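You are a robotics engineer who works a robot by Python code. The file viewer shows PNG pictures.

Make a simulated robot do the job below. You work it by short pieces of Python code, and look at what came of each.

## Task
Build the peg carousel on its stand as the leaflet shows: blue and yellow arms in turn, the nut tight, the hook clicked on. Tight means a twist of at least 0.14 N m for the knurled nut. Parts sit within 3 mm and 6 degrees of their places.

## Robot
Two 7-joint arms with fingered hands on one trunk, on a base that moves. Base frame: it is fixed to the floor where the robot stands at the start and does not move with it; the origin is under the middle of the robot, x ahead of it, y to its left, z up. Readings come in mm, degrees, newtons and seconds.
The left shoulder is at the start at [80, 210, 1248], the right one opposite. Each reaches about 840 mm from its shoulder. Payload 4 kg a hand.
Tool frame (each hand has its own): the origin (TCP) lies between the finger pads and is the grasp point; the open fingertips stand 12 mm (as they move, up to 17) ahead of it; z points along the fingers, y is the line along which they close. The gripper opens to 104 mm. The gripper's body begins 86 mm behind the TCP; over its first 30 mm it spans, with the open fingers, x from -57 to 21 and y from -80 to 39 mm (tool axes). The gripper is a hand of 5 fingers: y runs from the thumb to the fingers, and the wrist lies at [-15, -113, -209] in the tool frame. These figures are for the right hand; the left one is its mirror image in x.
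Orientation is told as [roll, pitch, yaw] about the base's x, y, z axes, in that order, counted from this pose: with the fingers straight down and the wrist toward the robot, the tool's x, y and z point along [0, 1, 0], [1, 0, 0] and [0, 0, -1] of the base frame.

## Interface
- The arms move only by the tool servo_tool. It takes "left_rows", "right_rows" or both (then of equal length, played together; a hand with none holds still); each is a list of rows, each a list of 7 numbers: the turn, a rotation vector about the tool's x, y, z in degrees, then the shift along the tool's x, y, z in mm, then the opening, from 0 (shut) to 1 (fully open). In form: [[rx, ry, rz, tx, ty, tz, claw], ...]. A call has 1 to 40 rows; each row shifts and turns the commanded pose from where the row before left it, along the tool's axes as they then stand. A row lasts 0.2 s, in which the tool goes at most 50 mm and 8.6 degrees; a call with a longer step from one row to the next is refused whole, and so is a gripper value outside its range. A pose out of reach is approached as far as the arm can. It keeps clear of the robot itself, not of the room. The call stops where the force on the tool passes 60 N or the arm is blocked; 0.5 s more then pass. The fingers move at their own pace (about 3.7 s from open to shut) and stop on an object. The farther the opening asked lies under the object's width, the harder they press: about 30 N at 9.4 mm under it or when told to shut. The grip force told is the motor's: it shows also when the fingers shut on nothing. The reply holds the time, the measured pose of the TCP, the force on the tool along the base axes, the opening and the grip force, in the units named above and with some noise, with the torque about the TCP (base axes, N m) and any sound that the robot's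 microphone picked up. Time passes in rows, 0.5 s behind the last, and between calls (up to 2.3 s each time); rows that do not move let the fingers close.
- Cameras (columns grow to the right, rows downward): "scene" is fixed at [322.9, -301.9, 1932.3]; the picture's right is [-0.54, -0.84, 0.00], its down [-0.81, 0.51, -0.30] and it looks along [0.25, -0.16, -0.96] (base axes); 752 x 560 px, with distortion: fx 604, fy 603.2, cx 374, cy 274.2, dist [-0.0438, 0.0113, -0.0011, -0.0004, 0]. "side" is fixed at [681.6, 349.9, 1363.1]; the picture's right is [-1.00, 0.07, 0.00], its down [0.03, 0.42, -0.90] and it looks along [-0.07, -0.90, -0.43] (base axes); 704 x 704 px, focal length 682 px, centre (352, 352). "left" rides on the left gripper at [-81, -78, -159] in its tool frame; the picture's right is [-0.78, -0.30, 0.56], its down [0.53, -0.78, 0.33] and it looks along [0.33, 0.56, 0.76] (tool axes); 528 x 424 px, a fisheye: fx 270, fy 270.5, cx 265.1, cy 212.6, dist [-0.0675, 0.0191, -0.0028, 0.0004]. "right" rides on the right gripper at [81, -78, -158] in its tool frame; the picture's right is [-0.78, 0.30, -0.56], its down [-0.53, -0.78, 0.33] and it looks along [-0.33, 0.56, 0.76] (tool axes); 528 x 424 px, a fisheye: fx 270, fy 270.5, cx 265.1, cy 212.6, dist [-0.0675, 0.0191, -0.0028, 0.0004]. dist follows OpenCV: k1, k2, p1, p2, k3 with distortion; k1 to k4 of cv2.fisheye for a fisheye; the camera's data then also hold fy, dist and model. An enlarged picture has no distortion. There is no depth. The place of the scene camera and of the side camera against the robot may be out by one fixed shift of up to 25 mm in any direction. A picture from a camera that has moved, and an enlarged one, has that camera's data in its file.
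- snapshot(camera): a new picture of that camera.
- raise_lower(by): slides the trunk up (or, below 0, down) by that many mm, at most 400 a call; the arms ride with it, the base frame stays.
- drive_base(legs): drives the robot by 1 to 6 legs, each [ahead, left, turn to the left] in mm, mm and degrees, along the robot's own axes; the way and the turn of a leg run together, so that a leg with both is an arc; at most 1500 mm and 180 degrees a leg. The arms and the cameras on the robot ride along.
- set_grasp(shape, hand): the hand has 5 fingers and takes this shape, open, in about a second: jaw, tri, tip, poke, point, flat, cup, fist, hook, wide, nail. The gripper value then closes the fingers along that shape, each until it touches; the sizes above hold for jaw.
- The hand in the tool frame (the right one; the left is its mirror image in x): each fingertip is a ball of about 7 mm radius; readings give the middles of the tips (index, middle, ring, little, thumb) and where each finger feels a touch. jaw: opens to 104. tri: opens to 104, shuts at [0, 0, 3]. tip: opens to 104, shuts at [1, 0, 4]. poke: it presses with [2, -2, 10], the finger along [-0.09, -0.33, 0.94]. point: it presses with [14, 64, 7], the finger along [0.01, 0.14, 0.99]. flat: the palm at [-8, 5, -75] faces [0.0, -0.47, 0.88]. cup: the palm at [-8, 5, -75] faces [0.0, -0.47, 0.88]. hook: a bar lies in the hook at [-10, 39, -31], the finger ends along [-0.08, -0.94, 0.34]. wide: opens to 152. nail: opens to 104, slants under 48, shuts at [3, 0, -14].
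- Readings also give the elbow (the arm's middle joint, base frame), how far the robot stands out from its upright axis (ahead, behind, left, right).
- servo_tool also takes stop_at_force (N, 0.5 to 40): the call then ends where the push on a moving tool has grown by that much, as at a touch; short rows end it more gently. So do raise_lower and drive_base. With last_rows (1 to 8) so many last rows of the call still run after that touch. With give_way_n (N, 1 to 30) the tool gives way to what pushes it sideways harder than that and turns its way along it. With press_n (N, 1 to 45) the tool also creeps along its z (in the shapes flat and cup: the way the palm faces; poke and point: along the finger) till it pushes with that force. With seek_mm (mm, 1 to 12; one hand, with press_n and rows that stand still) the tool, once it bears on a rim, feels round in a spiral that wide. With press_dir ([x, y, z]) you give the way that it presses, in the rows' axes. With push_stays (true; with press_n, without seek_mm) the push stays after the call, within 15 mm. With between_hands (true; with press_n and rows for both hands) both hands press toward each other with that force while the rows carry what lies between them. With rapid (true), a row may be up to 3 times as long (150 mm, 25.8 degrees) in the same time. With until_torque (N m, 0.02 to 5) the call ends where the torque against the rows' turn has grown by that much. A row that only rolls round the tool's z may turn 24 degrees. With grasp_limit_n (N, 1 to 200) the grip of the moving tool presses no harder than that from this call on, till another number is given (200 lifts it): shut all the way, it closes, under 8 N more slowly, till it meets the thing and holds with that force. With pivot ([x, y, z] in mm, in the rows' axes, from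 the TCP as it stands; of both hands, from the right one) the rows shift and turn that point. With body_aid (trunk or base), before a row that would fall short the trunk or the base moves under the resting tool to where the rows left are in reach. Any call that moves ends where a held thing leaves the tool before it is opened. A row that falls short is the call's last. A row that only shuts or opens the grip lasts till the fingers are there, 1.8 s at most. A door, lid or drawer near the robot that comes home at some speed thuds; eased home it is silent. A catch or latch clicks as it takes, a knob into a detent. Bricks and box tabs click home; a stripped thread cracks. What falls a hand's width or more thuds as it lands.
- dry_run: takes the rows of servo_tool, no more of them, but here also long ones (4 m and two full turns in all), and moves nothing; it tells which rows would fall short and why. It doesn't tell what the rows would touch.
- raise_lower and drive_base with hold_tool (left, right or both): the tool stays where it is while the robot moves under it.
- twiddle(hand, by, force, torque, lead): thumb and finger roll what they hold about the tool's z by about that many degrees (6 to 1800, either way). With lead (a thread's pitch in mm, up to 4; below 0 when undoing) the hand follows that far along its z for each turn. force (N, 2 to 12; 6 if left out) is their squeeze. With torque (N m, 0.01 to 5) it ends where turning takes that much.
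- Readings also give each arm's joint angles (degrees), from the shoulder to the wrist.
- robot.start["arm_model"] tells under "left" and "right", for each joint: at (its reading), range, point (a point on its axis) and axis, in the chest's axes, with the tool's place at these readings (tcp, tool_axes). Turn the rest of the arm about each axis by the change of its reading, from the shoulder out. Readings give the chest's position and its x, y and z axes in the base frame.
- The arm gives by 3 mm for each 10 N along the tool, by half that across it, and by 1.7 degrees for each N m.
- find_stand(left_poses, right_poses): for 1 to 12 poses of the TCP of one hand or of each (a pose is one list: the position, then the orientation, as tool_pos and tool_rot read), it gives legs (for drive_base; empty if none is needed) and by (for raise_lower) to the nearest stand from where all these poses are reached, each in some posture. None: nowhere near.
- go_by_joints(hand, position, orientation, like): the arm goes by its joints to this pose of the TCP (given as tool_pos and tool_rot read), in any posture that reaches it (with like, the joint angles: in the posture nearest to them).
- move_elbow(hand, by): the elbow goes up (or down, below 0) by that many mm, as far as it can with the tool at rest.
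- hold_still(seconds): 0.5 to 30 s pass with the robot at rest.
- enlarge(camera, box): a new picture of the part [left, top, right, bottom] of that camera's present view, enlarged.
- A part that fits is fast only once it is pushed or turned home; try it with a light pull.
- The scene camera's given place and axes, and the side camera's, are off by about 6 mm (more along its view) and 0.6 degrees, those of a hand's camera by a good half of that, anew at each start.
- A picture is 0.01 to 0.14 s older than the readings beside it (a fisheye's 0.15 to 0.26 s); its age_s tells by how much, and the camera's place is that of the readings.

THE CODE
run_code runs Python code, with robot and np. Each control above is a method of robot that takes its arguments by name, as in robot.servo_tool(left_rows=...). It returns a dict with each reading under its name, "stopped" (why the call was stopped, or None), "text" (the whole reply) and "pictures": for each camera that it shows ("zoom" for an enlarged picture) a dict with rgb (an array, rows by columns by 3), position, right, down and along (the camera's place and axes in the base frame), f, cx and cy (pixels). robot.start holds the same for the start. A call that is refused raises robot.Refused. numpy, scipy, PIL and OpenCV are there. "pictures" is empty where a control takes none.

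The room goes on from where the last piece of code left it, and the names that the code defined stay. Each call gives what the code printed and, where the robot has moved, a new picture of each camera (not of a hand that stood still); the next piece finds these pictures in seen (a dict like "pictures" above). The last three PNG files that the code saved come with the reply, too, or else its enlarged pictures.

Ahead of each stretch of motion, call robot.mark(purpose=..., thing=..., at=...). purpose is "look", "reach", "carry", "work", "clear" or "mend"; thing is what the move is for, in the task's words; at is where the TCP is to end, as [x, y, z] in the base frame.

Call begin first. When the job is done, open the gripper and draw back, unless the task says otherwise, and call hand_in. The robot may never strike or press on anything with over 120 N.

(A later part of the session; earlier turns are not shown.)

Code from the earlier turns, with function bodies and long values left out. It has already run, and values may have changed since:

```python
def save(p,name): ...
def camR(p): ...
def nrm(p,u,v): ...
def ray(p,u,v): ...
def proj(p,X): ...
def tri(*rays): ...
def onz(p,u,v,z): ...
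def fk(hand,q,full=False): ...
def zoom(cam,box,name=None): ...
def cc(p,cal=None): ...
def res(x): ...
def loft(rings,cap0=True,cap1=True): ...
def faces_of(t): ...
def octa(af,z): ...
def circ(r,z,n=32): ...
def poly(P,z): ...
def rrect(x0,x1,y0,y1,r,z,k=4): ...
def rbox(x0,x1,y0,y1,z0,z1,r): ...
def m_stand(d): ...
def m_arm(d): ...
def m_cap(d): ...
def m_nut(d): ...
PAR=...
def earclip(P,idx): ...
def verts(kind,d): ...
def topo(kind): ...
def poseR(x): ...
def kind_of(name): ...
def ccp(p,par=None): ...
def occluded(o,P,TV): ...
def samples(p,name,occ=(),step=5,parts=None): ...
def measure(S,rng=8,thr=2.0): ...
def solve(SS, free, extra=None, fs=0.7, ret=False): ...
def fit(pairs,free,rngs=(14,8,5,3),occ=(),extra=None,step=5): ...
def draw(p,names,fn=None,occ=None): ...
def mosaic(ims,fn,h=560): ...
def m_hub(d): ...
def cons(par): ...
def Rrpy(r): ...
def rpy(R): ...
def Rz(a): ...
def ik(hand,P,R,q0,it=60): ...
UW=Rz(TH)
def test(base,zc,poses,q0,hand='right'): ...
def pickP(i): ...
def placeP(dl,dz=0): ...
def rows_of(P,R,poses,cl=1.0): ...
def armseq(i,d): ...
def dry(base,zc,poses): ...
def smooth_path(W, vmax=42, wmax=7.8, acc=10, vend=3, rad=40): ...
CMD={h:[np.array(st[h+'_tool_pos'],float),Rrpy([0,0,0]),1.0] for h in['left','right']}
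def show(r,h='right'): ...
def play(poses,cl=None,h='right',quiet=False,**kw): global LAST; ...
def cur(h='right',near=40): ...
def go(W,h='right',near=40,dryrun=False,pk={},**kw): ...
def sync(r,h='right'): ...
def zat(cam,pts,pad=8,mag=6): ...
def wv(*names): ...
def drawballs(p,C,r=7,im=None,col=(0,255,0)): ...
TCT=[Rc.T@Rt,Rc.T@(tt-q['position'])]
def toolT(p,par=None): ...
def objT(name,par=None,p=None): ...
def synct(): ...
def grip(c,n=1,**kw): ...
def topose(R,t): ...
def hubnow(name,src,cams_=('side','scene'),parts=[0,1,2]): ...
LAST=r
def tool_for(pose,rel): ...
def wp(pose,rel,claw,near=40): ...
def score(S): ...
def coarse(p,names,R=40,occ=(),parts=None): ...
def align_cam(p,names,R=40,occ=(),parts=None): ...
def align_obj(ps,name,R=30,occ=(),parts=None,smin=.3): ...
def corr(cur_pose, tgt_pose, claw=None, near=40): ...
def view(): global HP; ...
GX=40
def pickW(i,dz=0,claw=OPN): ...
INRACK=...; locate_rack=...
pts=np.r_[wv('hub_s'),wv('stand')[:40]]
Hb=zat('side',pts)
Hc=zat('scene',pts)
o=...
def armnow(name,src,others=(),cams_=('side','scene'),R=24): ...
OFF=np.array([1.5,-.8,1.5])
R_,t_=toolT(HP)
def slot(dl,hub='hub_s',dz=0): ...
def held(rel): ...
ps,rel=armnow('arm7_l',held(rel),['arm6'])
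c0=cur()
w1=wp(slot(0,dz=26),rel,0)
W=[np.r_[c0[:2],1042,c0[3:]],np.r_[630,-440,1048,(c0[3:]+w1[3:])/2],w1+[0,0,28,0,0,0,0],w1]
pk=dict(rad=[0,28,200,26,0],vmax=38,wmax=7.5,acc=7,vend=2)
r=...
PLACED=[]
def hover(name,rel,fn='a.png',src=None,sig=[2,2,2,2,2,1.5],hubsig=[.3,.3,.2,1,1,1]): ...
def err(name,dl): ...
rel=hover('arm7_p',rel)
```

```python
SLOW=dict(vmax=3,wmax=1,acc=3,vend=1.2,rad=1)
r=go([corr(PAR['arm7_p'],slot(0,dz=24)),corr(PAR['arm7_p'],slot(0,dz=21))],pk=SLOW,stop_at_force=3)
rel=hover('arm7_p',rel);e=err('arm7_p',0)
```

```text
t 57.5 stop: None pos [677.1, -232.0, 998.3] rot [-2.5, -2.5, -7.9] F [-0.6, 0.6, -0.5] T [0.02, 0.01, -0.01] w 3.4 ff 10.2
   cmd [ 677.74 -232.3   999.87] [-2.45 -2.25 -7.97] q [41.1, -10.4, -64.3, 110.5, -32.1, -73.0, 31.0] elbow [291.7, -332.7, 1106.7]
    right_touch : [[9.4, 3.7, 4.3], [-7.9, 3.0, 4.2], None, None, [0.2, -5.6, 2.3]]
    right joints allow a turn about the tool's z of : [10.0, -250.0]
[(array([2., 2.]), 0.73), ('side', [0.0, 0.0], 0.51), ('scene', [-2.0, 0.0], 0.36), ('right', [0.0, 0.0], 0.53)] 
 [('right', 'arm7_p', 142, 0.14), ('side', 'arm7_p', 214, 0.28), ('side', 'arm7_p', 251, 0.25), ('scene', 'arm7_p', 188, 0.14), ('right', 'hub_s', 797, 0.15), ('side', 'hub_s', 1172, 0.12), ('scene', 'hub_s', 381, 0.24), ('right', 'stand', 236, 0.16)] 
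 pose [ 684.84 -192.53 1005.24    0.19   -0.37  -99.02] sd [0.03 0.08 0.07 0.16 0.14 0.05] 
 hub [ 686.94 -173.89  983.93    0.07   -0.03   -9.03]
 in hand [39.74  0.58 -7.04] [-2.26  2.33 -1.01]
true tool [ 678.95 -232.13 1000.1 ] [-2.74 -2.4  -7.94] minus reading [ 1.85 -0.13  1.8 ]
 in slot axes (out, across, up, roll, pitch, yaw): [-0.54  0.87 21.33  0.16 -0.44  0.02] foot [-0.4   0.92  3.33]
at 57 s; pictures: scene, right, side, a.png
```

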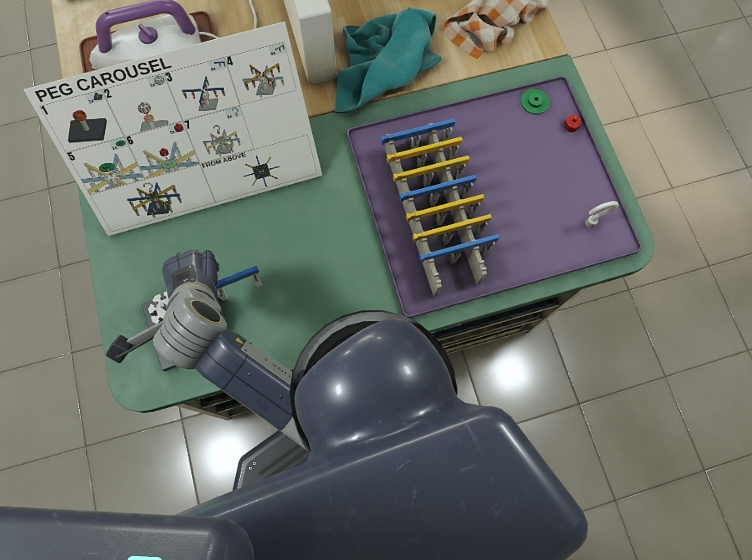

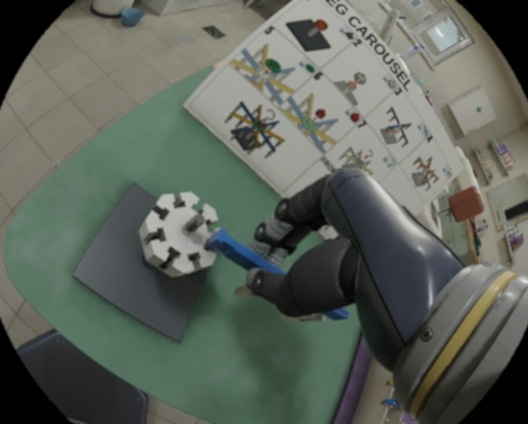

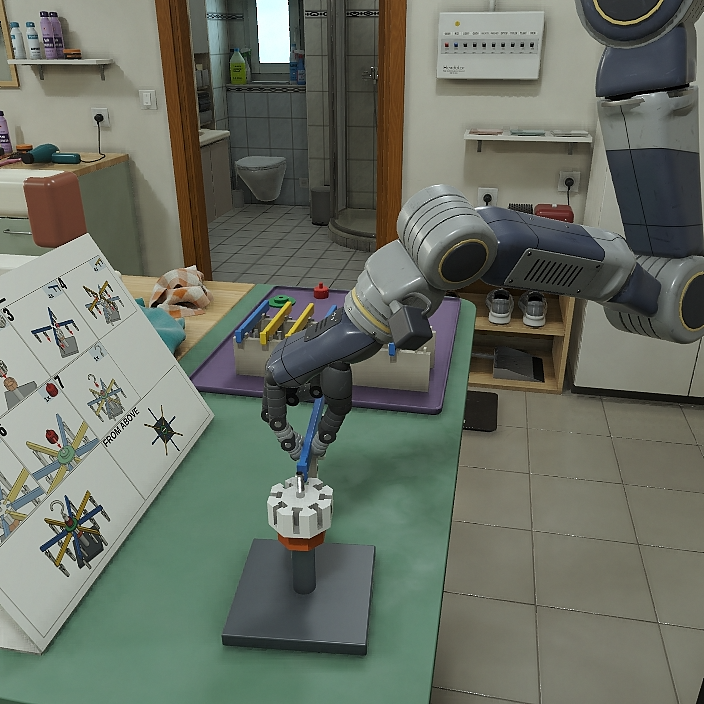

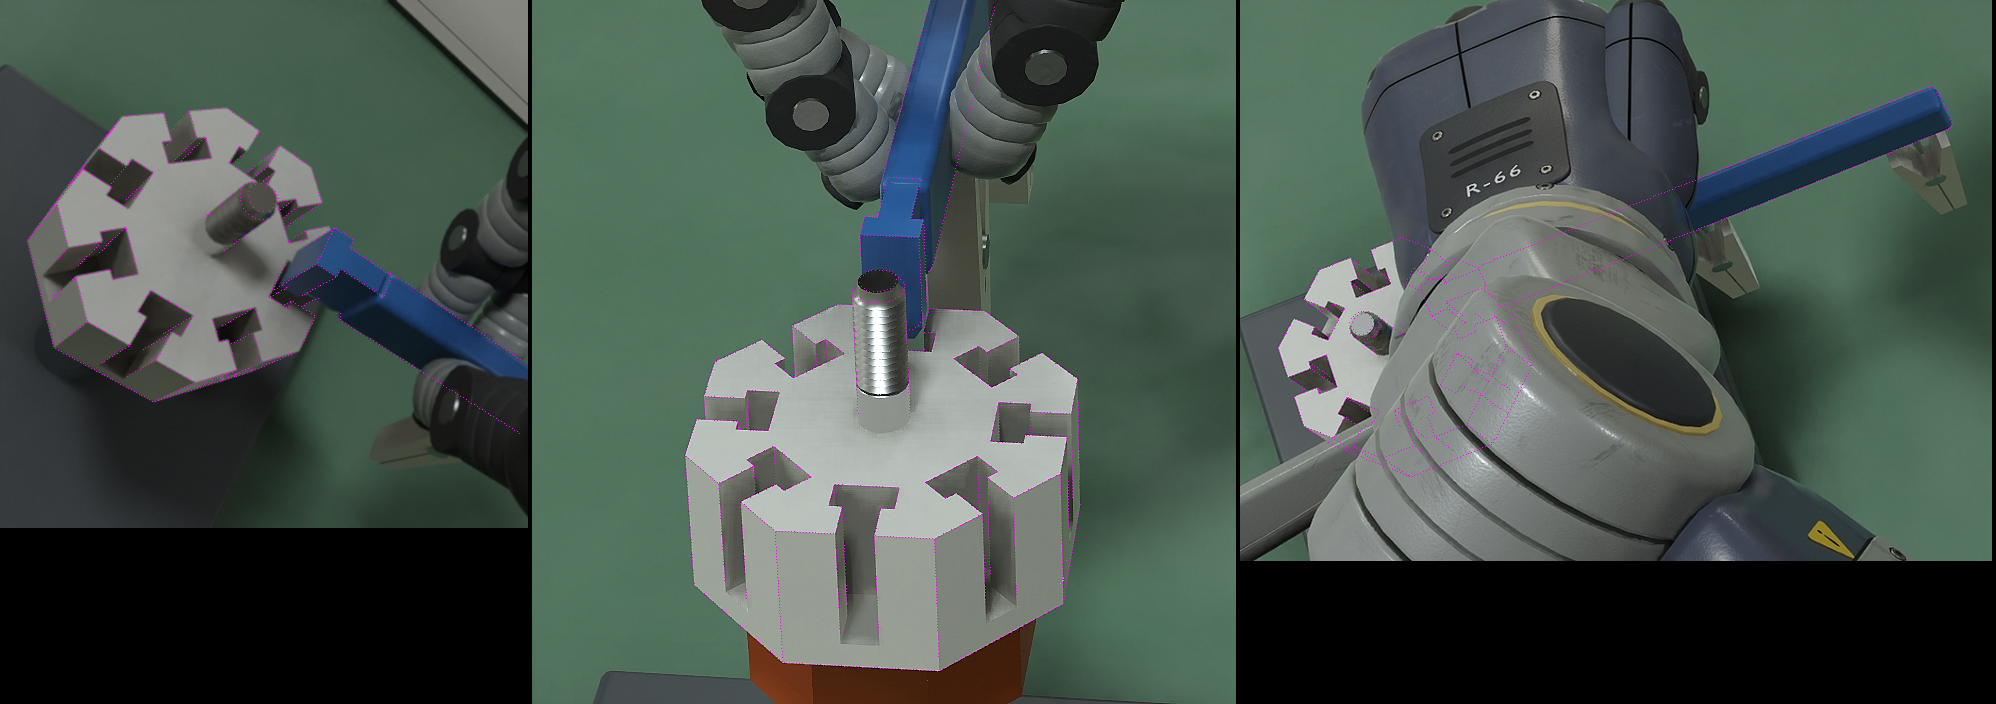

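```python
rel=hover('arm7_p',rel,'b.png');e=err('arm7_p',0)
def insert(name,dl,gain=.7,dz=-1,F=3):
    s_=slot(dl);R=poseR(s_);e=R.T@(PAR[name][:3]-s_[:3]);k=np.r_[R@[e[0],e[1],0]*(1-gain),0,0,0]
    W=[corr(PAR[name],slot(dl,dz=e[2]-1.5)+k),corr(PAR[name],slot(dl,dz=dz)+k)]
    return go(W,pk=dict(vmax=2.5,wmax=1,acc=2,vend=1.2,rad=1),stop_at_force=F)
r=insert('arm7_p',0);print(r['right_fingertips'])
rel2=hover('arm7_p',rel);e=err('arm7_p',0)
```

```text
[(array([2., 2.]), 0.74), ('side', [0.0, -2.0], 0.49), ('scene', [2.0, -2.0], 0.36), ('right', [0.0, 0.0], 0.53)] 
 [('right', 'arm7_p', 141, 0.14), ('side', 'arm7_p', 214, 0.3), ('side', 'arm7_p', 245, 0.23), ('scene', 'arm7_p', 191, 0.15), ('right', 'hub_s', 798, 0.14), ('side', 'hub_s', 1174, 0.12), ('scene', 'hub_s', 379, 0.22), ('right', 'stand', 239, 0.14)] 
 pose [ 684.84 -192.53 1005.24    0.19   -0.38  -99.02] sd [0.03 0.08 0.07 0.16 0.13 0.05] 
 hub [ 686.94 -173.89  983.93    0.07   -0.03   -9.03]
 in hand [39.78  0.64 -6.94] [-2.27  2.31 -1.02]
true tool [ 678.89 -232.15 1000.19] [-2.74 -2.41 -7.94] minus reading [ 1.79 -0.15  1.89]
 in slot axes (out, across, up, roll, pitch, yaw): [-0.54  0.87 21.32  0.16 -0.45  0.01] foot [-0.39  0.92  3.33]
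t 60.0 stop: None pos [675.9, -231.6, 976.5] rot [-2.1, -2.1, -7.9] F [0.1, -0.2, -0.1] T [0.02, 0.01, -0.03] w 3.5 ff 10.7
   cmd [ 678.23 -232.36  977.54] [-2.28 -2.25 -7.97] q [40.3, -13.4, -60.3, 107.6, -32.5, -67.1, 30.2] elbow [280.1, -322.9, 1106.0]
    right_touch : [[8.7, 3.9, 4.3], [-8.1, 2.8, 4.9], None, None, [0.6, -5.2, 3.0]]
    right joints allow a turn about the tool's z of : [20.0, -250.0]
[[8.6, 7.6, 4.4], [-8.6, 7.7, 4.3], [-25.1, -3.6, -65.2], [-36.8, -5.2, -69.9], [-0.1, -10.3, 3.5]]
[(array([0., 2.]), 0.72), ('side', [-4.0, 14.0], 0.42), ('scene', [2.0, 0.0], 0.35), ('right', [2.0, 0.0], 0.53)] 
 [('right', 'arm7_p', 113, 0.24), ('side', 'arm7_p', 128, 0.27), ('side', 'arm7_p', 176, 0.19), ('scene', 'arm7_p', 176, 0.12), ('right', 'hub_s', 946, 0.1), ('side', 'hub_s', 1176, 0.11), ('scene', 'hub_s', 410, 0.12), ('right', 'stand', 239, 0.16)] 
 pose [ 684.54 -192.54  983.7     0.01    1.39  -99.19] sd [0.05 0.15 0.15 0.19 0.15 0.05] 
 hub [ 687.02 -174.19  983.96    0.2    -0.04   -8.97]
 in hand [40.49  0.79 -7.76] [-2.14  3.44 -1.16]
true tool [ 678.3  -232.82  977.39] [-2.09 -2.11 -8.02] minus reading [ 2.4  -1.22  0.89]
 in slot axes (out, across, up, roll, pitch, yaw): [-0.73  0.4  -0.2  -0.03  1.19 -0.22] foot [ -1.11   0.4  -18.2 ]
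at 60 s; pictures: scene, right, side, b.png, a.png
```

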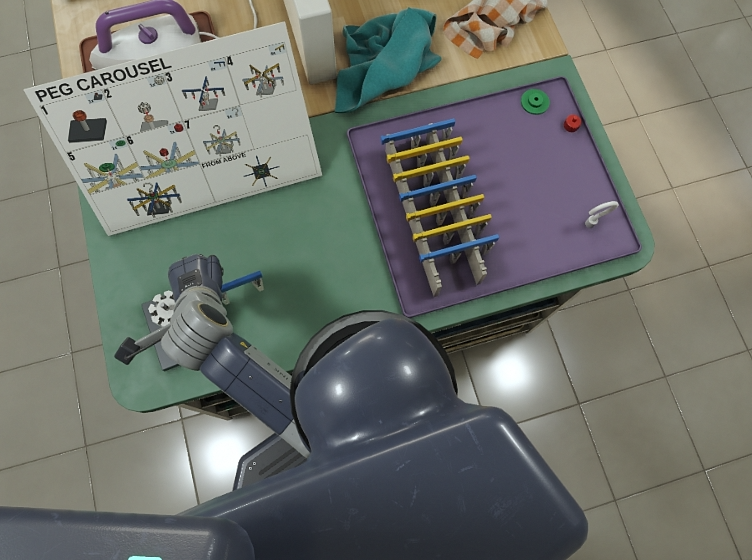

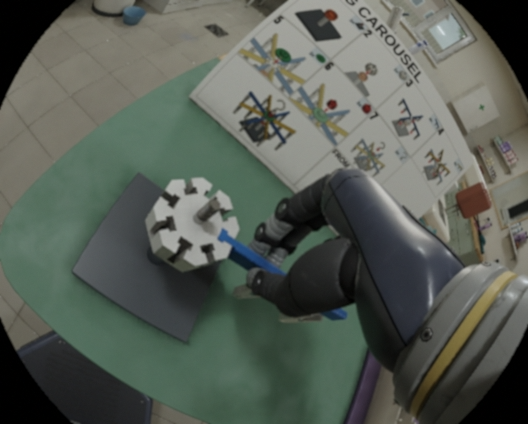

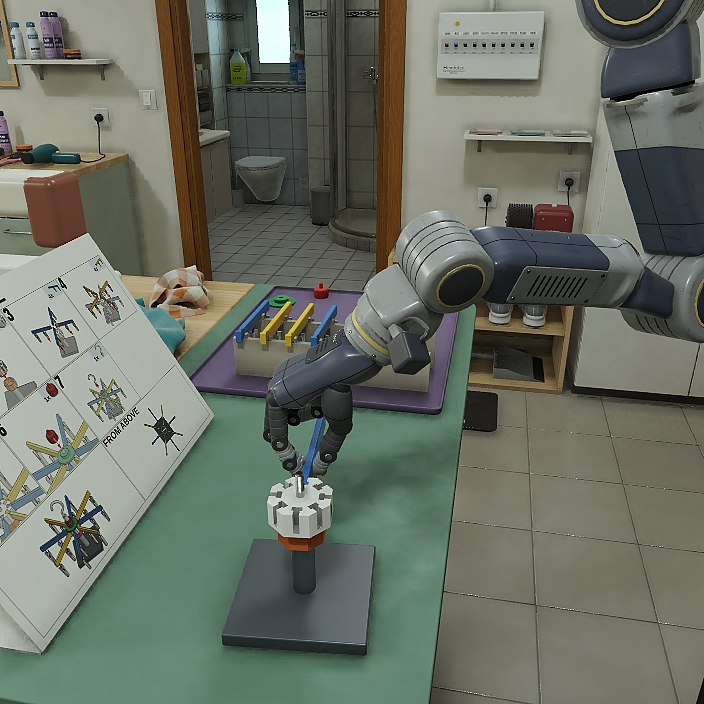

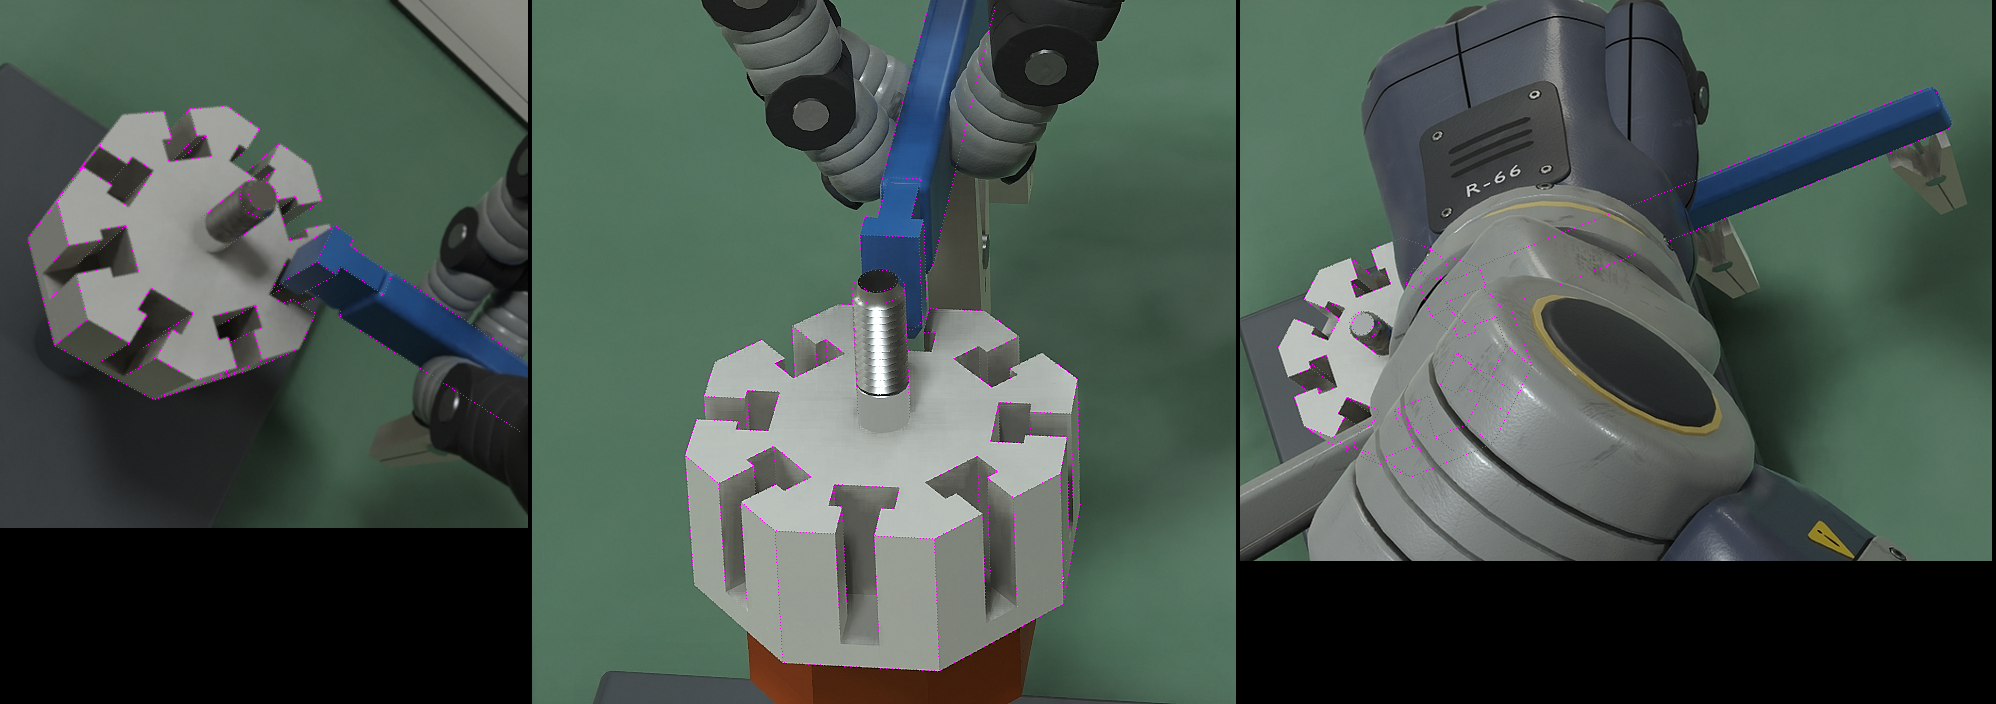

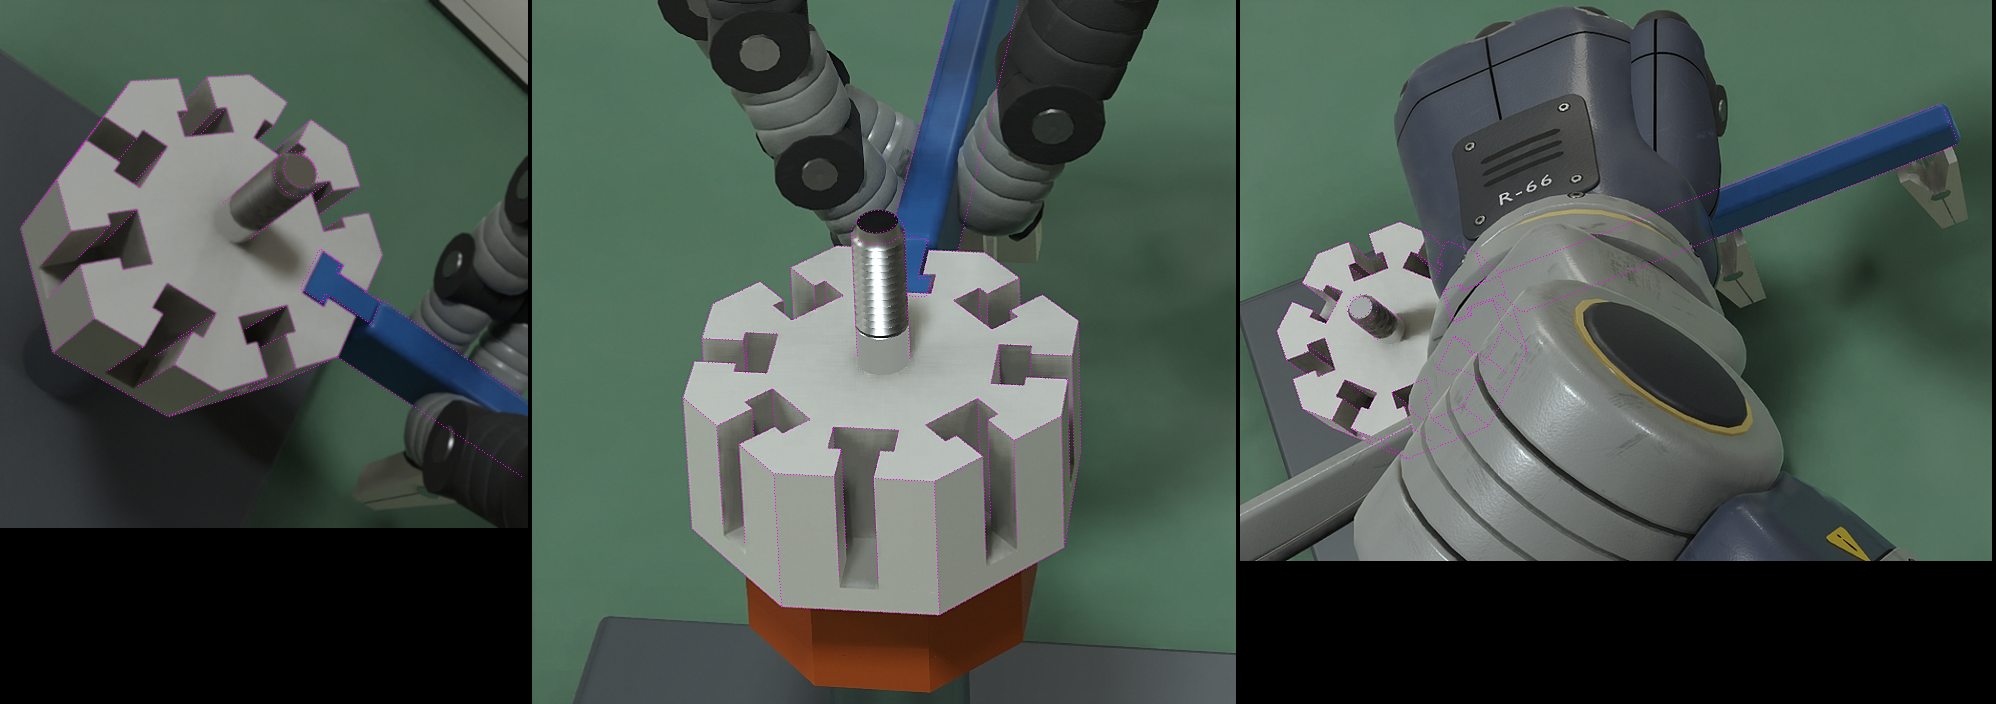

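```python
NOMREL=rel
def refit_rack():
    ns=['arm%d'%k for k in INRACK];ps=[]
    for grp in (ns[:4],ns[4:]):
        if grp: ps+=[zat('scene',wv(*grp),4),zat('side',wv(*grp),4)]
    old={n:PAR[n].copy() for n in ns}
    o=fit([(p,n) for n in ns for p in ps],{n:(None,[1,1,0,1,0,1]) for n in ns},rngs=(8,4,3),occ=ns,step=6)
    for n in ns:
        d=PAR[n]-old[n]
        if np.abs(d[[0,1,5]]).max()>.25: print(n,'moved',d)
    return ps
def pickW(i,dz=0,claw=.15,dy=0):
    a=PAR['arm%d'%i];return np.r_[a[:3]+Rz(a[5])@[GX,dy,-4.5+dz],0,0,a[5]+90,claw]
def carry_path(c0,w1,top=1075):
    m=(c0+w1)/2;m[2]=top;u=UW.T@m[:3];u[0]=np.clip(u[0]+40,735,800);m[:3]=UW@u
    a=np.r_[c0[:2],1052,c0[3:]];b=w1.copy();b[2]=top
    return [a,m,b,w1],dict(rad=[0,30,200,min(40,top-w1[2]-5),0],vmax=42,wmax=8.2,acc=8,vend=2)
def back_path(c0,i):
    w1=pickW(i,24,dy=-1.5);m=(c0+w1)/2;m[2]=1040;u=UW.T@m[:3];u[0]=np.clip(u[0]+40,735,800);m[:3]=UW@u
    a=np.r_[c0[:2],1045,c0[3:]];b=w1.copy();b[2]=1005
    return [a,m,b,w1],dict(rad=[0,30,200,30,0],vmax=45,wmax=8.2,acc=10,vend=2.5)
def release_and_reach(name,i,near):
    PLACED.append(name);robot.mark(purpose='clear',thing=COL[int(name[3])]+' arm',at=[*CMD['right'][0][:2].tolist(),1045.])
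    grip(.15,quiet=True)
    W,pk=back_path(cur(near=near),i)
    assert go(W,dryrun=True,pk=pk,near=near)
    robot.mark(purpose='reach',thing=COL[i]+' arm',at=pickW(i)[:3].tolist())
    return go(W,pk=pk,near=near)
COL={0:'blue',3:'blue',6:'blue',7:'blue',1:'yellow',2:'yellow',4:'yellow',5:'yellow'}
INRACK.remove(7);refit_rack()
def check_seq(i,dl,near):
    W1,_=back_path(cur(near=near),i);w1=wp(slot(dl,dz=26),NOMREL,0,near=dl);W2,_=carry_path(pickW(i),w1)
    return go(W1+[pickW(i)]+W2+[wp(slot(dl),NOMREL,0,near=dl)],dryrun=True,near=near,pk=dict(vmax=80,wmax=16,acc=60,vend=20))
def carousel(fn='b.png'):
    pts=np.r_[wv('hub_s'),wv('stand')[:40]];Hb=zat('side',pts);Hc=zat('scene',pts);al=wv('hub_s',*PLACED);Hd=zat('side',al);He=zat('scene',al);occ=['hub_s','stand']+PLACED
    o=fit([(Hb,'hub_s'),(Hc,'hub_s')]+[(p,n) for n in PLACED for p in(Hb,Hc,Hd,He)],{'hub_s':(None,[1,1,1,2,2,2]),**{n:(None,[1,1,1,2,2,2]) for n in PLACED}},occ=occ,rngs=(14,8,4,3),step=6)
    print('hub',PAR['hub_s'])
    for n in PLACED: print(n,end='');err(n,DL[n])
    mosaic([draw(Hd,occ),draw(He,occ)],fn)
DL={'arm7_p':0}
if check_seq(6,180,0):
    r=release_and_reach('arm7_p',6,0);print(r['right_fingertips'])
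    p,ns=locate_rack(6);print(pickW(6,24,dy=-1.5));carousel()
```

```text
arm6 moved [ 0.4  -0.16  0.   -0.08  0.    0.01]
22 rows: every row is in reach
17 rows: every row is in reach
t 65.1 stop: None pos [535.8, -618.4, 965.7] rot [0.0, -0.2, -15.8] F [0.0, 0.0, 0.5] T [0.01, -0.02, 0.03] w 16.7 ff 0.0
   cmd [ 538.22 -618.19  966.6 ] [  0.     0.   -16.09] q [71.8, -2.7, 6.3, 103.6, 31.9, -81.0, -58.3] elbow [341.6, -319.3, 1096.8]
    right joints allow a turn about the tool's z of : [130.0, -180.0]
[[8.4, 15.2, 3.5], [-7.6, 14.4, 4.0], [-25.4, -7.1, -54.7], [-35.9, -7.9, -62.1], [-0.2, -15.9, 3.0]]
(array([-4., -2.]), 0.38) [('right', 'arm5', 158, 0.43), ('right', 'arm6', 148, 0.17)] [0.43 0.41 0.45 0.1  0.11 0.07]
true tool [ 536.48 -619.92  969.16] [  0.01  -0.23 -15.77] minus reading [ 0.68 -1.52  3.46]
[ 538.22 -618.19  966.6     0.      0.    -16.09    0.15]
hub [ 686.71 -176.13  984.78    3.67    0.01   -9.49]
arm7_p in slot axes (out, across, up, roll, pitch, yaw): [-1.26  0.21  0.39  0.03  1.32 -0.1 ] foot [ -1.67   0.22 -17.61]
at 65 s; pictures: scene, right, side, b.png
```

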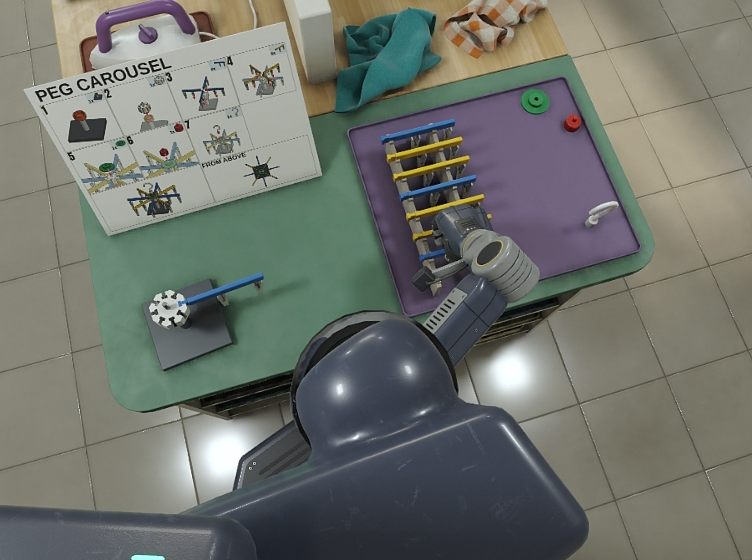

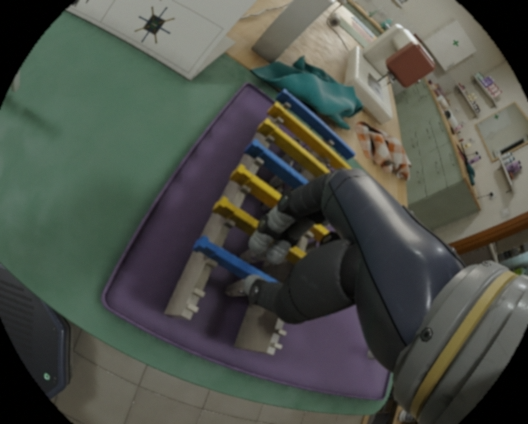

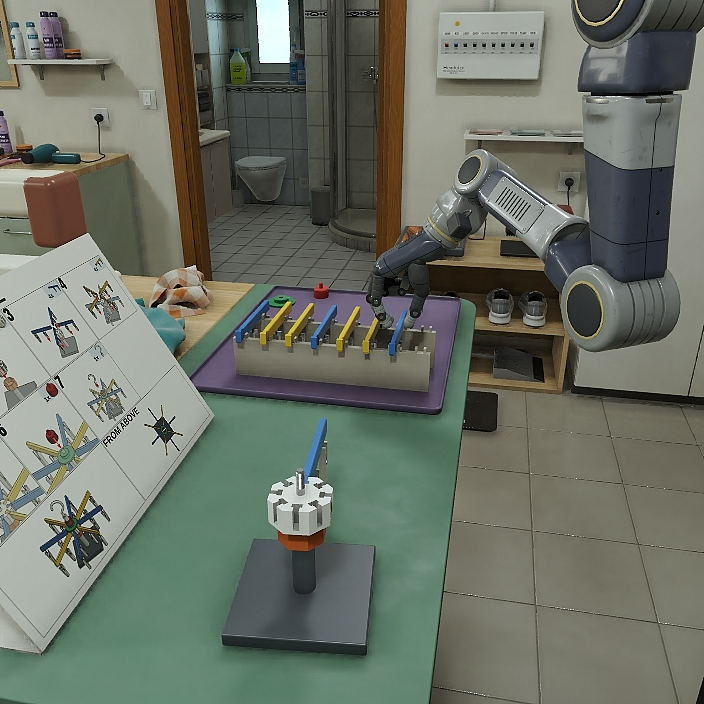

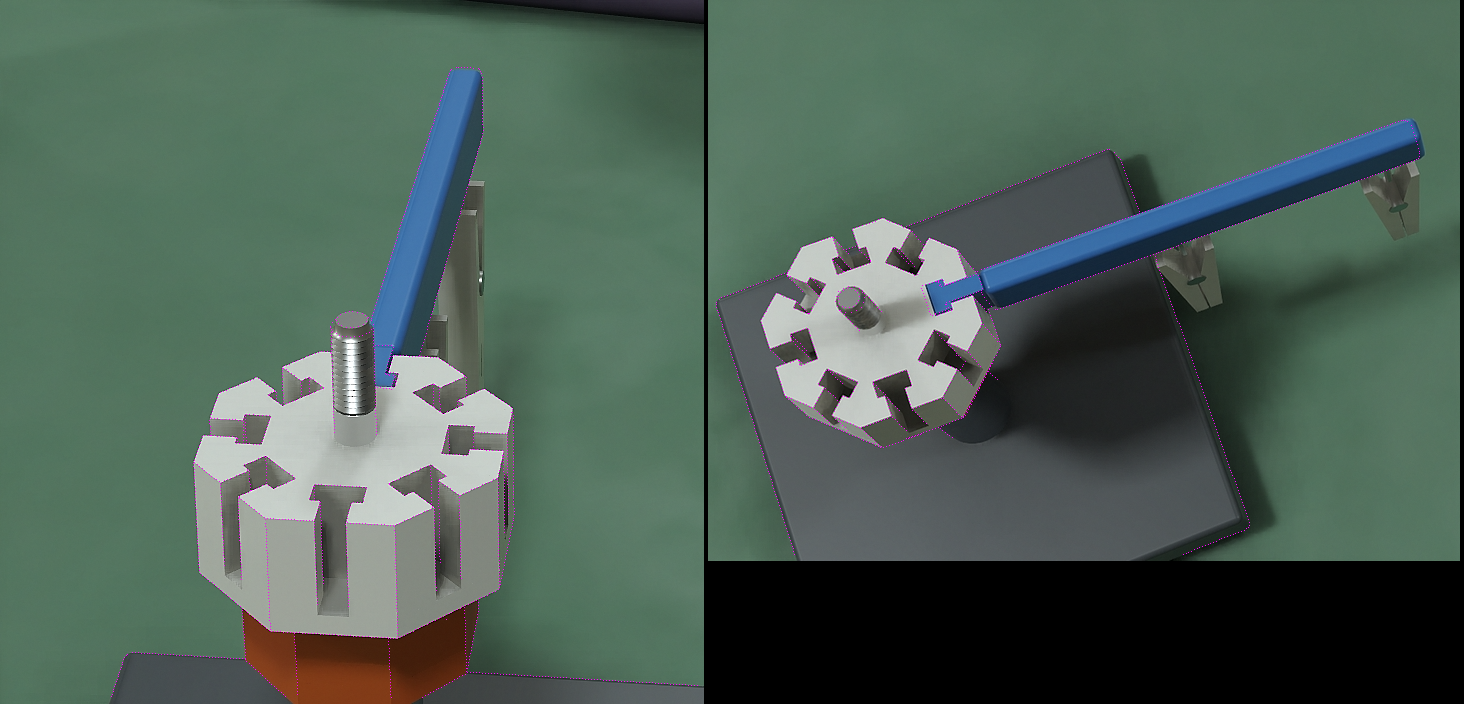

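```python
def pick(i):
    dy=-1.5 if (i-1) in INRACK else 0
    r=go([pickW(i,14,dy=dy),pickW(i,0,dy=dy)],pk=dict(vmax=8,acc=4,vend=2,rad=4))
    p,ns=locate_rack(i);print(' want',pickW(i,0,dy=dy))
    d=pickW(i,-.5,claw=0);assert np.abs(d[:3]-CMD['right'][0]).max()<4
    P,R=CMD['right'][:2];P2=P+(d[:3]-P)*.7
    r=play([((P+P2)/2,R),(P2,R),(P2,R),(P2,R),(P2,R)],0,grasp_limit_n=10);print(r['right_fingertips'])
    INRACK.remove(i)
    ps,rel=armnow('arm%d_g'%i,PAR['arm%d'%i],[n for n in ns if n!='arm%d'%i])
    t=r.get('right_touch');ok=bool(t and t[0] and t[1] and t[4] and r['right_finger_force']>7 and 1.5<r['right_grip_width']<8 and -10<rel[1][2]<-2)
    return ok,rel
def predicted(rel):
    return (NOMREL[0],np.array([rel[1][0]-.5,.6,rel[1][2]-1.]))
def carry(i,dl,rel):
    w1=wp(slot(dl,dz=26),rel,0,near=dl);W,pk=carry_path(cur(near=0),w1)
    assert go(W,dryrun=True,pk=pk,near=0)
    robot.mark(purpose='carry',thing=COL[i]+' arm',at=wp(slot(dl),rel,0)[:3].tolist())
    r=go(W,pk=pk,near=0);print(r['right_fingertips']);assert not r['stopped']
    DL['arm%d_p'%i]=dl
    rel=hover('arm%d_p'%i,rel);err('arm%d_p'%i,dl);return rel
ok,rel=pick(6);print(ok)
if ok: rel=carry(6,180,predicted(rel))
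```

```text
t 66.6 stop: None pos [539.0, -616.0, 939.9] rot [0.0, 0.1, -16.3] F [-2.0, 0.3, 1.9] T [-0.07, -0.11, 0.02] w 16.2 ff 0.0
   cmd [ 538.22 -618.19  942.6 ] [  0.     0.   -16.09] q [70.9, -4.4, 5.9, 99.9, 31.7, -75.7, -59.4] elbow [339.8, -314.3, 1098.7]
    right_touch : [None, [-7.7, 36.7, -6.8], None, None, None]
    right joints allow a turn about the tool's z of : [140.0, -180.0]
(array([ 6., -8.]), 0.35) [('right', 'arm5', 150, 0.67), ('right', 'arm6', 147, 0.47)] [0.37 0.36 0.44 0.1  0.11 0.08]
true tool [ 539.59 -617.06  937.37] [  0.02   0.3  -16.29] minus reading [ 0.59 -1.06 -2.53]
 want [ 538.22 -618.19  942.6     0.      0.    -16.09    0.15]
Traceback (most recent call last):
  File "code39", line 22, in <module>
    ok,rel=pick(6);print(ok)
           ~~~~^^^
  File "code39", line 6, in pick
    d=pickW(i,-.5,claw=0);assert np.abs(d[:3]-CMD['right'][0]).max()<4
                                 ^^^^^^^^^^^^^^^^^^^^^^^^^^^^^^^^^^^^^
AssertionError
at 67 s; pictures: scene, right, side, 274_zoom.png
```

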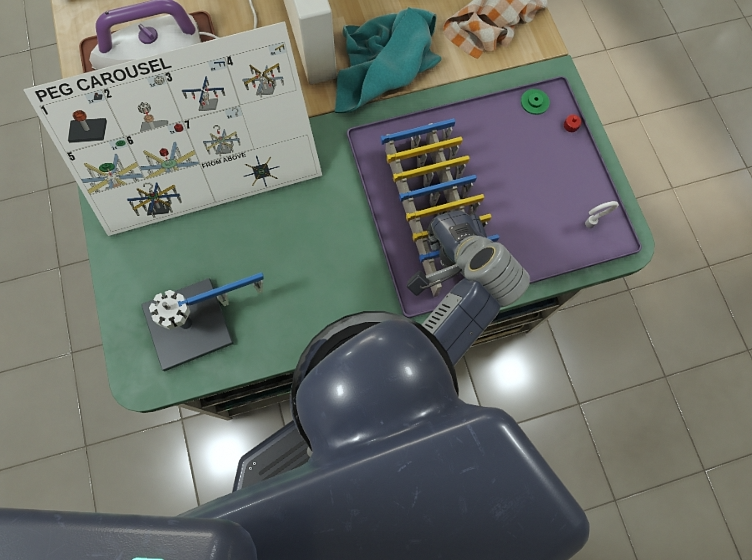

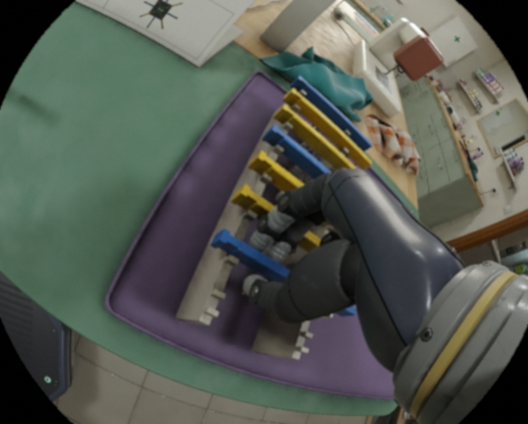

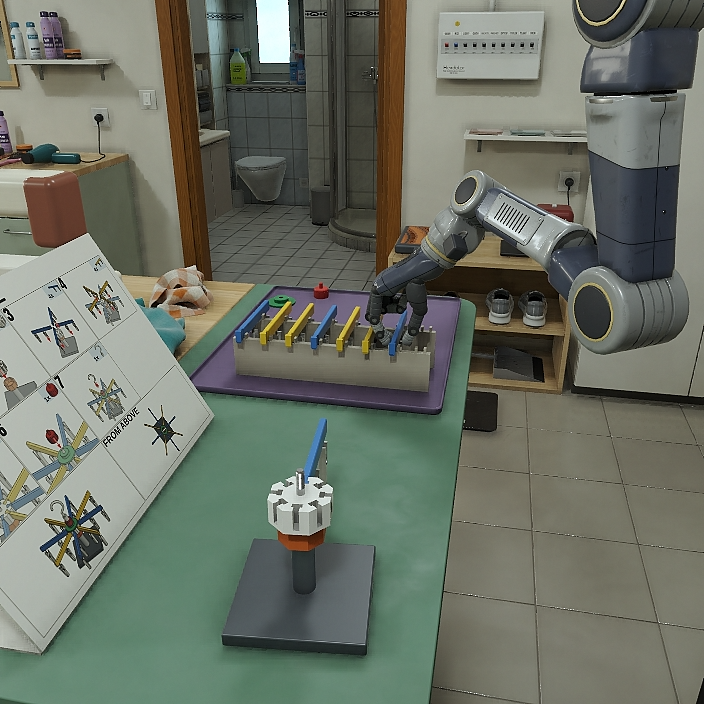

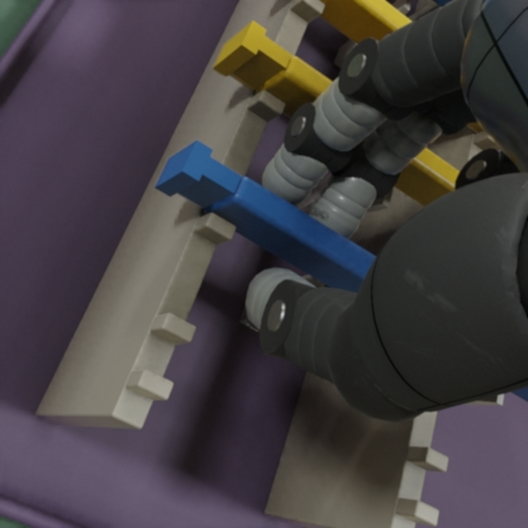

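```python
OFF=np.array([1.9,-.9,1.2])
def zprior(par): return np.array([(toolT(HP,par)[1][2]-HP['tool'][1][2]-OFF[2])/.25])
def locate_rack(i):
    view();n='arm%d'%i;a=PAR[n]
    p=zat('right',a[:3]+np.array([[-10,-25,0],[-10,25,0],[60,25,0],[60,-25,0],[-5,0,-20]])@Rz(a[5]).T,4)
    al=align_cam(p,[n],30);o=fit([(p,n)],{HP['jit']:HP['jp']},rngs=(6,4,3),step=4,extra=zprior);print(al,o[1]);synct();return p,[n]
def armnow(name,src,others=(),cams_=('side','scene'),R=24):
    PAR[name]=np.array(src,float);view();x=PAR[name];Rm=poseR(x)
    ph=zat('right',x[:3]+np.array([[-15,-20,0],[-15,20,0],[70,20,0],[70,-20,0],[-5,0,-20]])@Rm.T,4);ps=[zat(c,wv(name)) for c in cams_]+[ph]
    occ=[name];al=align_cam(ph,[name],24)
    o=fit([(p,name) for p in ps],{name:(None,[1,1,.3,3,.5,1]),HP['jit']:HP['jp']},occ=occ,rngs=(8,5,3,3),step=4);R_,t_=toolT(HP)
    rel=(R_.T@poseR(PAR[name]),R_.T@(PAR[name][:3]-t_));print(al,o[1],'\n pose',PAR[name])
    print(' in hand',rel[1],topose(Rrpy([0,0,90])@rel[0],rel[1])[3:]);synct();return ps,rel
def close_on(i):
    d=pickW(i,0,claw=0);assert np.abs(d[:3]-CMD['right'][0]).max()<5
    P,R=CMD['right'][:2];P2=P+(d[:3]-P)*.8
    r=play([((P+P2)/2,R),(P2,R),(P2,R),(P2,R),(P2,R)],0,grasp_limit_n=10);print(r['right_fingertips'])
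    INRACK.remove(i)
    ps,rel=armnow('arm%d_g'%i,PAR['arm%d'%i])
    t=r.get('right_touch');ok=bool(t and t[0] and t[1] and t[4] and r['right_finger_force']>7 and 1.5<r['right_grip_width']<8 and -10<rel[1][2]<-2)
    return ok,rel
def pick(i):
    dy=-2.5 if (i-1) in INRACK else 0;dz=1.5 if dy else 0
    r=go([pickW(i,14,dy=dy),pickW(i,dz,dy=dy)],pk=dict(vmax=8,acc=4,vend=2,rad=4))
    p,ns=locate_rack(i);print(' want',pickW(i,dz,dy=dy))
    return close_on(i)
p,ns=locate_rack(6);print(pickW(6))
ok,rel=close_on(6);print(ok)
if ok: rel=carry(6,180,predicted(rel))
```

```text
(array([ 10., -14.]), 0.46) [('right', 'arm6', 210, 0.16)]
true tool [ 538.15 -615.58  941.03] [  0.     0.23 -16.28] minus reading [-0.85  0.42  1.13]
[ 539.66 -618.6   942.6     0.      0.    -16.09    0.15]
t 68.1 stop: None pos [539.6, -617.2, 940.4] rot [0.0, 0.4, -16.2] F [0.3, 0.6, -0.4] T [-0.01, 0.0, 0.02] w 4.5 ff 9.7
   cmd [ 539.36 -618.    942.29] [  0.     0.23 -16.28] q [70.8, -3.7, 5.8, 99.6, 31.4, -76.0, -59.1] elbow [342.4, -318.4, 1097.7]
    right_mean force : [0.26, 0.99, 0.21]
    right_touch : [[8.7, 2.4, 3.0], [-9.5, 2.3, 2.8], None, None, [-0.3, -5.4, 3.2]]
    right joints allow a turn about the tool's z of : [140.0, -180.0]
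[[8.3, 6.7, 4.3], [-8.7, 7.6, 2.4], [-25.6, -6.8, -60.2], [-36.3, -8.8, -66.4], [0.1, -11.6, 3.4]]
(array([ 6., -8.]), 0.36) [('side', 'arm6_g', 172, 0.24), ('scene', 'arm6_g', 183, 0.37), ('right', 'arm6_g', 177, 0.16)] 
 pose [ 551.62 -580.7   947.39   -4.01    0.14 -106.36]
 in hand [39.07 -0.28 -6.42] [-3.71  0.1  -0.02]
true tool [ 540.87 -618.26  940.94] [  0.04   0.3  -16.34] minus reading [ 1.27 -1.06  0.54]
True
33 rows: every row is in reach
t 75.3 stop: None pos [695.0, -119.8, 1005.6] rot [-6.1, -2.2, 171.8] F [-0.3, -0.5, 0.3] T [-0.03, 0.0, 0.02] w 3.5 ff 10.2
   cmd [ 695.71 -120.16 1008.6 ] [ -6.02  -2.16 171.71] q [2.0, 59.5, -69.1, 46.2, 88.7, -102.2, -127.9] elbow [608.6, -368.5, 1243.0]
    right_touch : [[9.3, 1.8, 4.0], [-8.9, 0.6, 3.2], None, None, [-0.1, -5.9, 2.9]]
    right joints allow a turn about the tool's z of : [230.0, -60.0]
[[8.3, 6.7, 4.3], [-9.7, 7.1, 3.7], [-25.2, -4.3, -66.4], [-36.3, -6.4, -69.8], [0.7, -12.4, 2.7]]
[(array([ 0., -4.]), 0.63), ('side', [10.0, 4.0], 0.21), ('scene', [0.0, -4.0], 0.26), ('right', [-4.0, 2.0], 0.41)] 
 [('right', 'arm6_p', 140, 0.49), ('side', 'arm6_p', 90, 1.23), ('side', 'arm6_p', 153, 1.15), ('scene', 'arm6_p', 183, 1.05), ('right', 'hub_s', 733, 0.14), ('side', 'hub_s', 517, 0.4), ('scene', 'hub_s', 534, 0.11), ('right', 'stand', 222, 0.48)] 
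 pose [ 692.3  -159.7  1009.95    0.79   -3.26   80.29] sd [0.06 0.08 0.11 0.29 0.08 0.04] 
 hub [ 686.72 -176.13  984.79    3.54    0.01   -9.53]
 in hand [39.23 -0.02 -7.46] [-1.55  2.71 -1.34]
true tool [ 697.85 -120.3  1006.66] [ -6.03  -2.19 171.77] minus reading [ 2.85 -0.5   1.06]
 in slot axes (out, across, up, roll, pitch, yaw): [-0.6  -2.77 24.06  0.77  0.28 -0.21] foot [-0.69 -2.53  6.06]
at 75 s; pictures: scene, right, side, a.png
```

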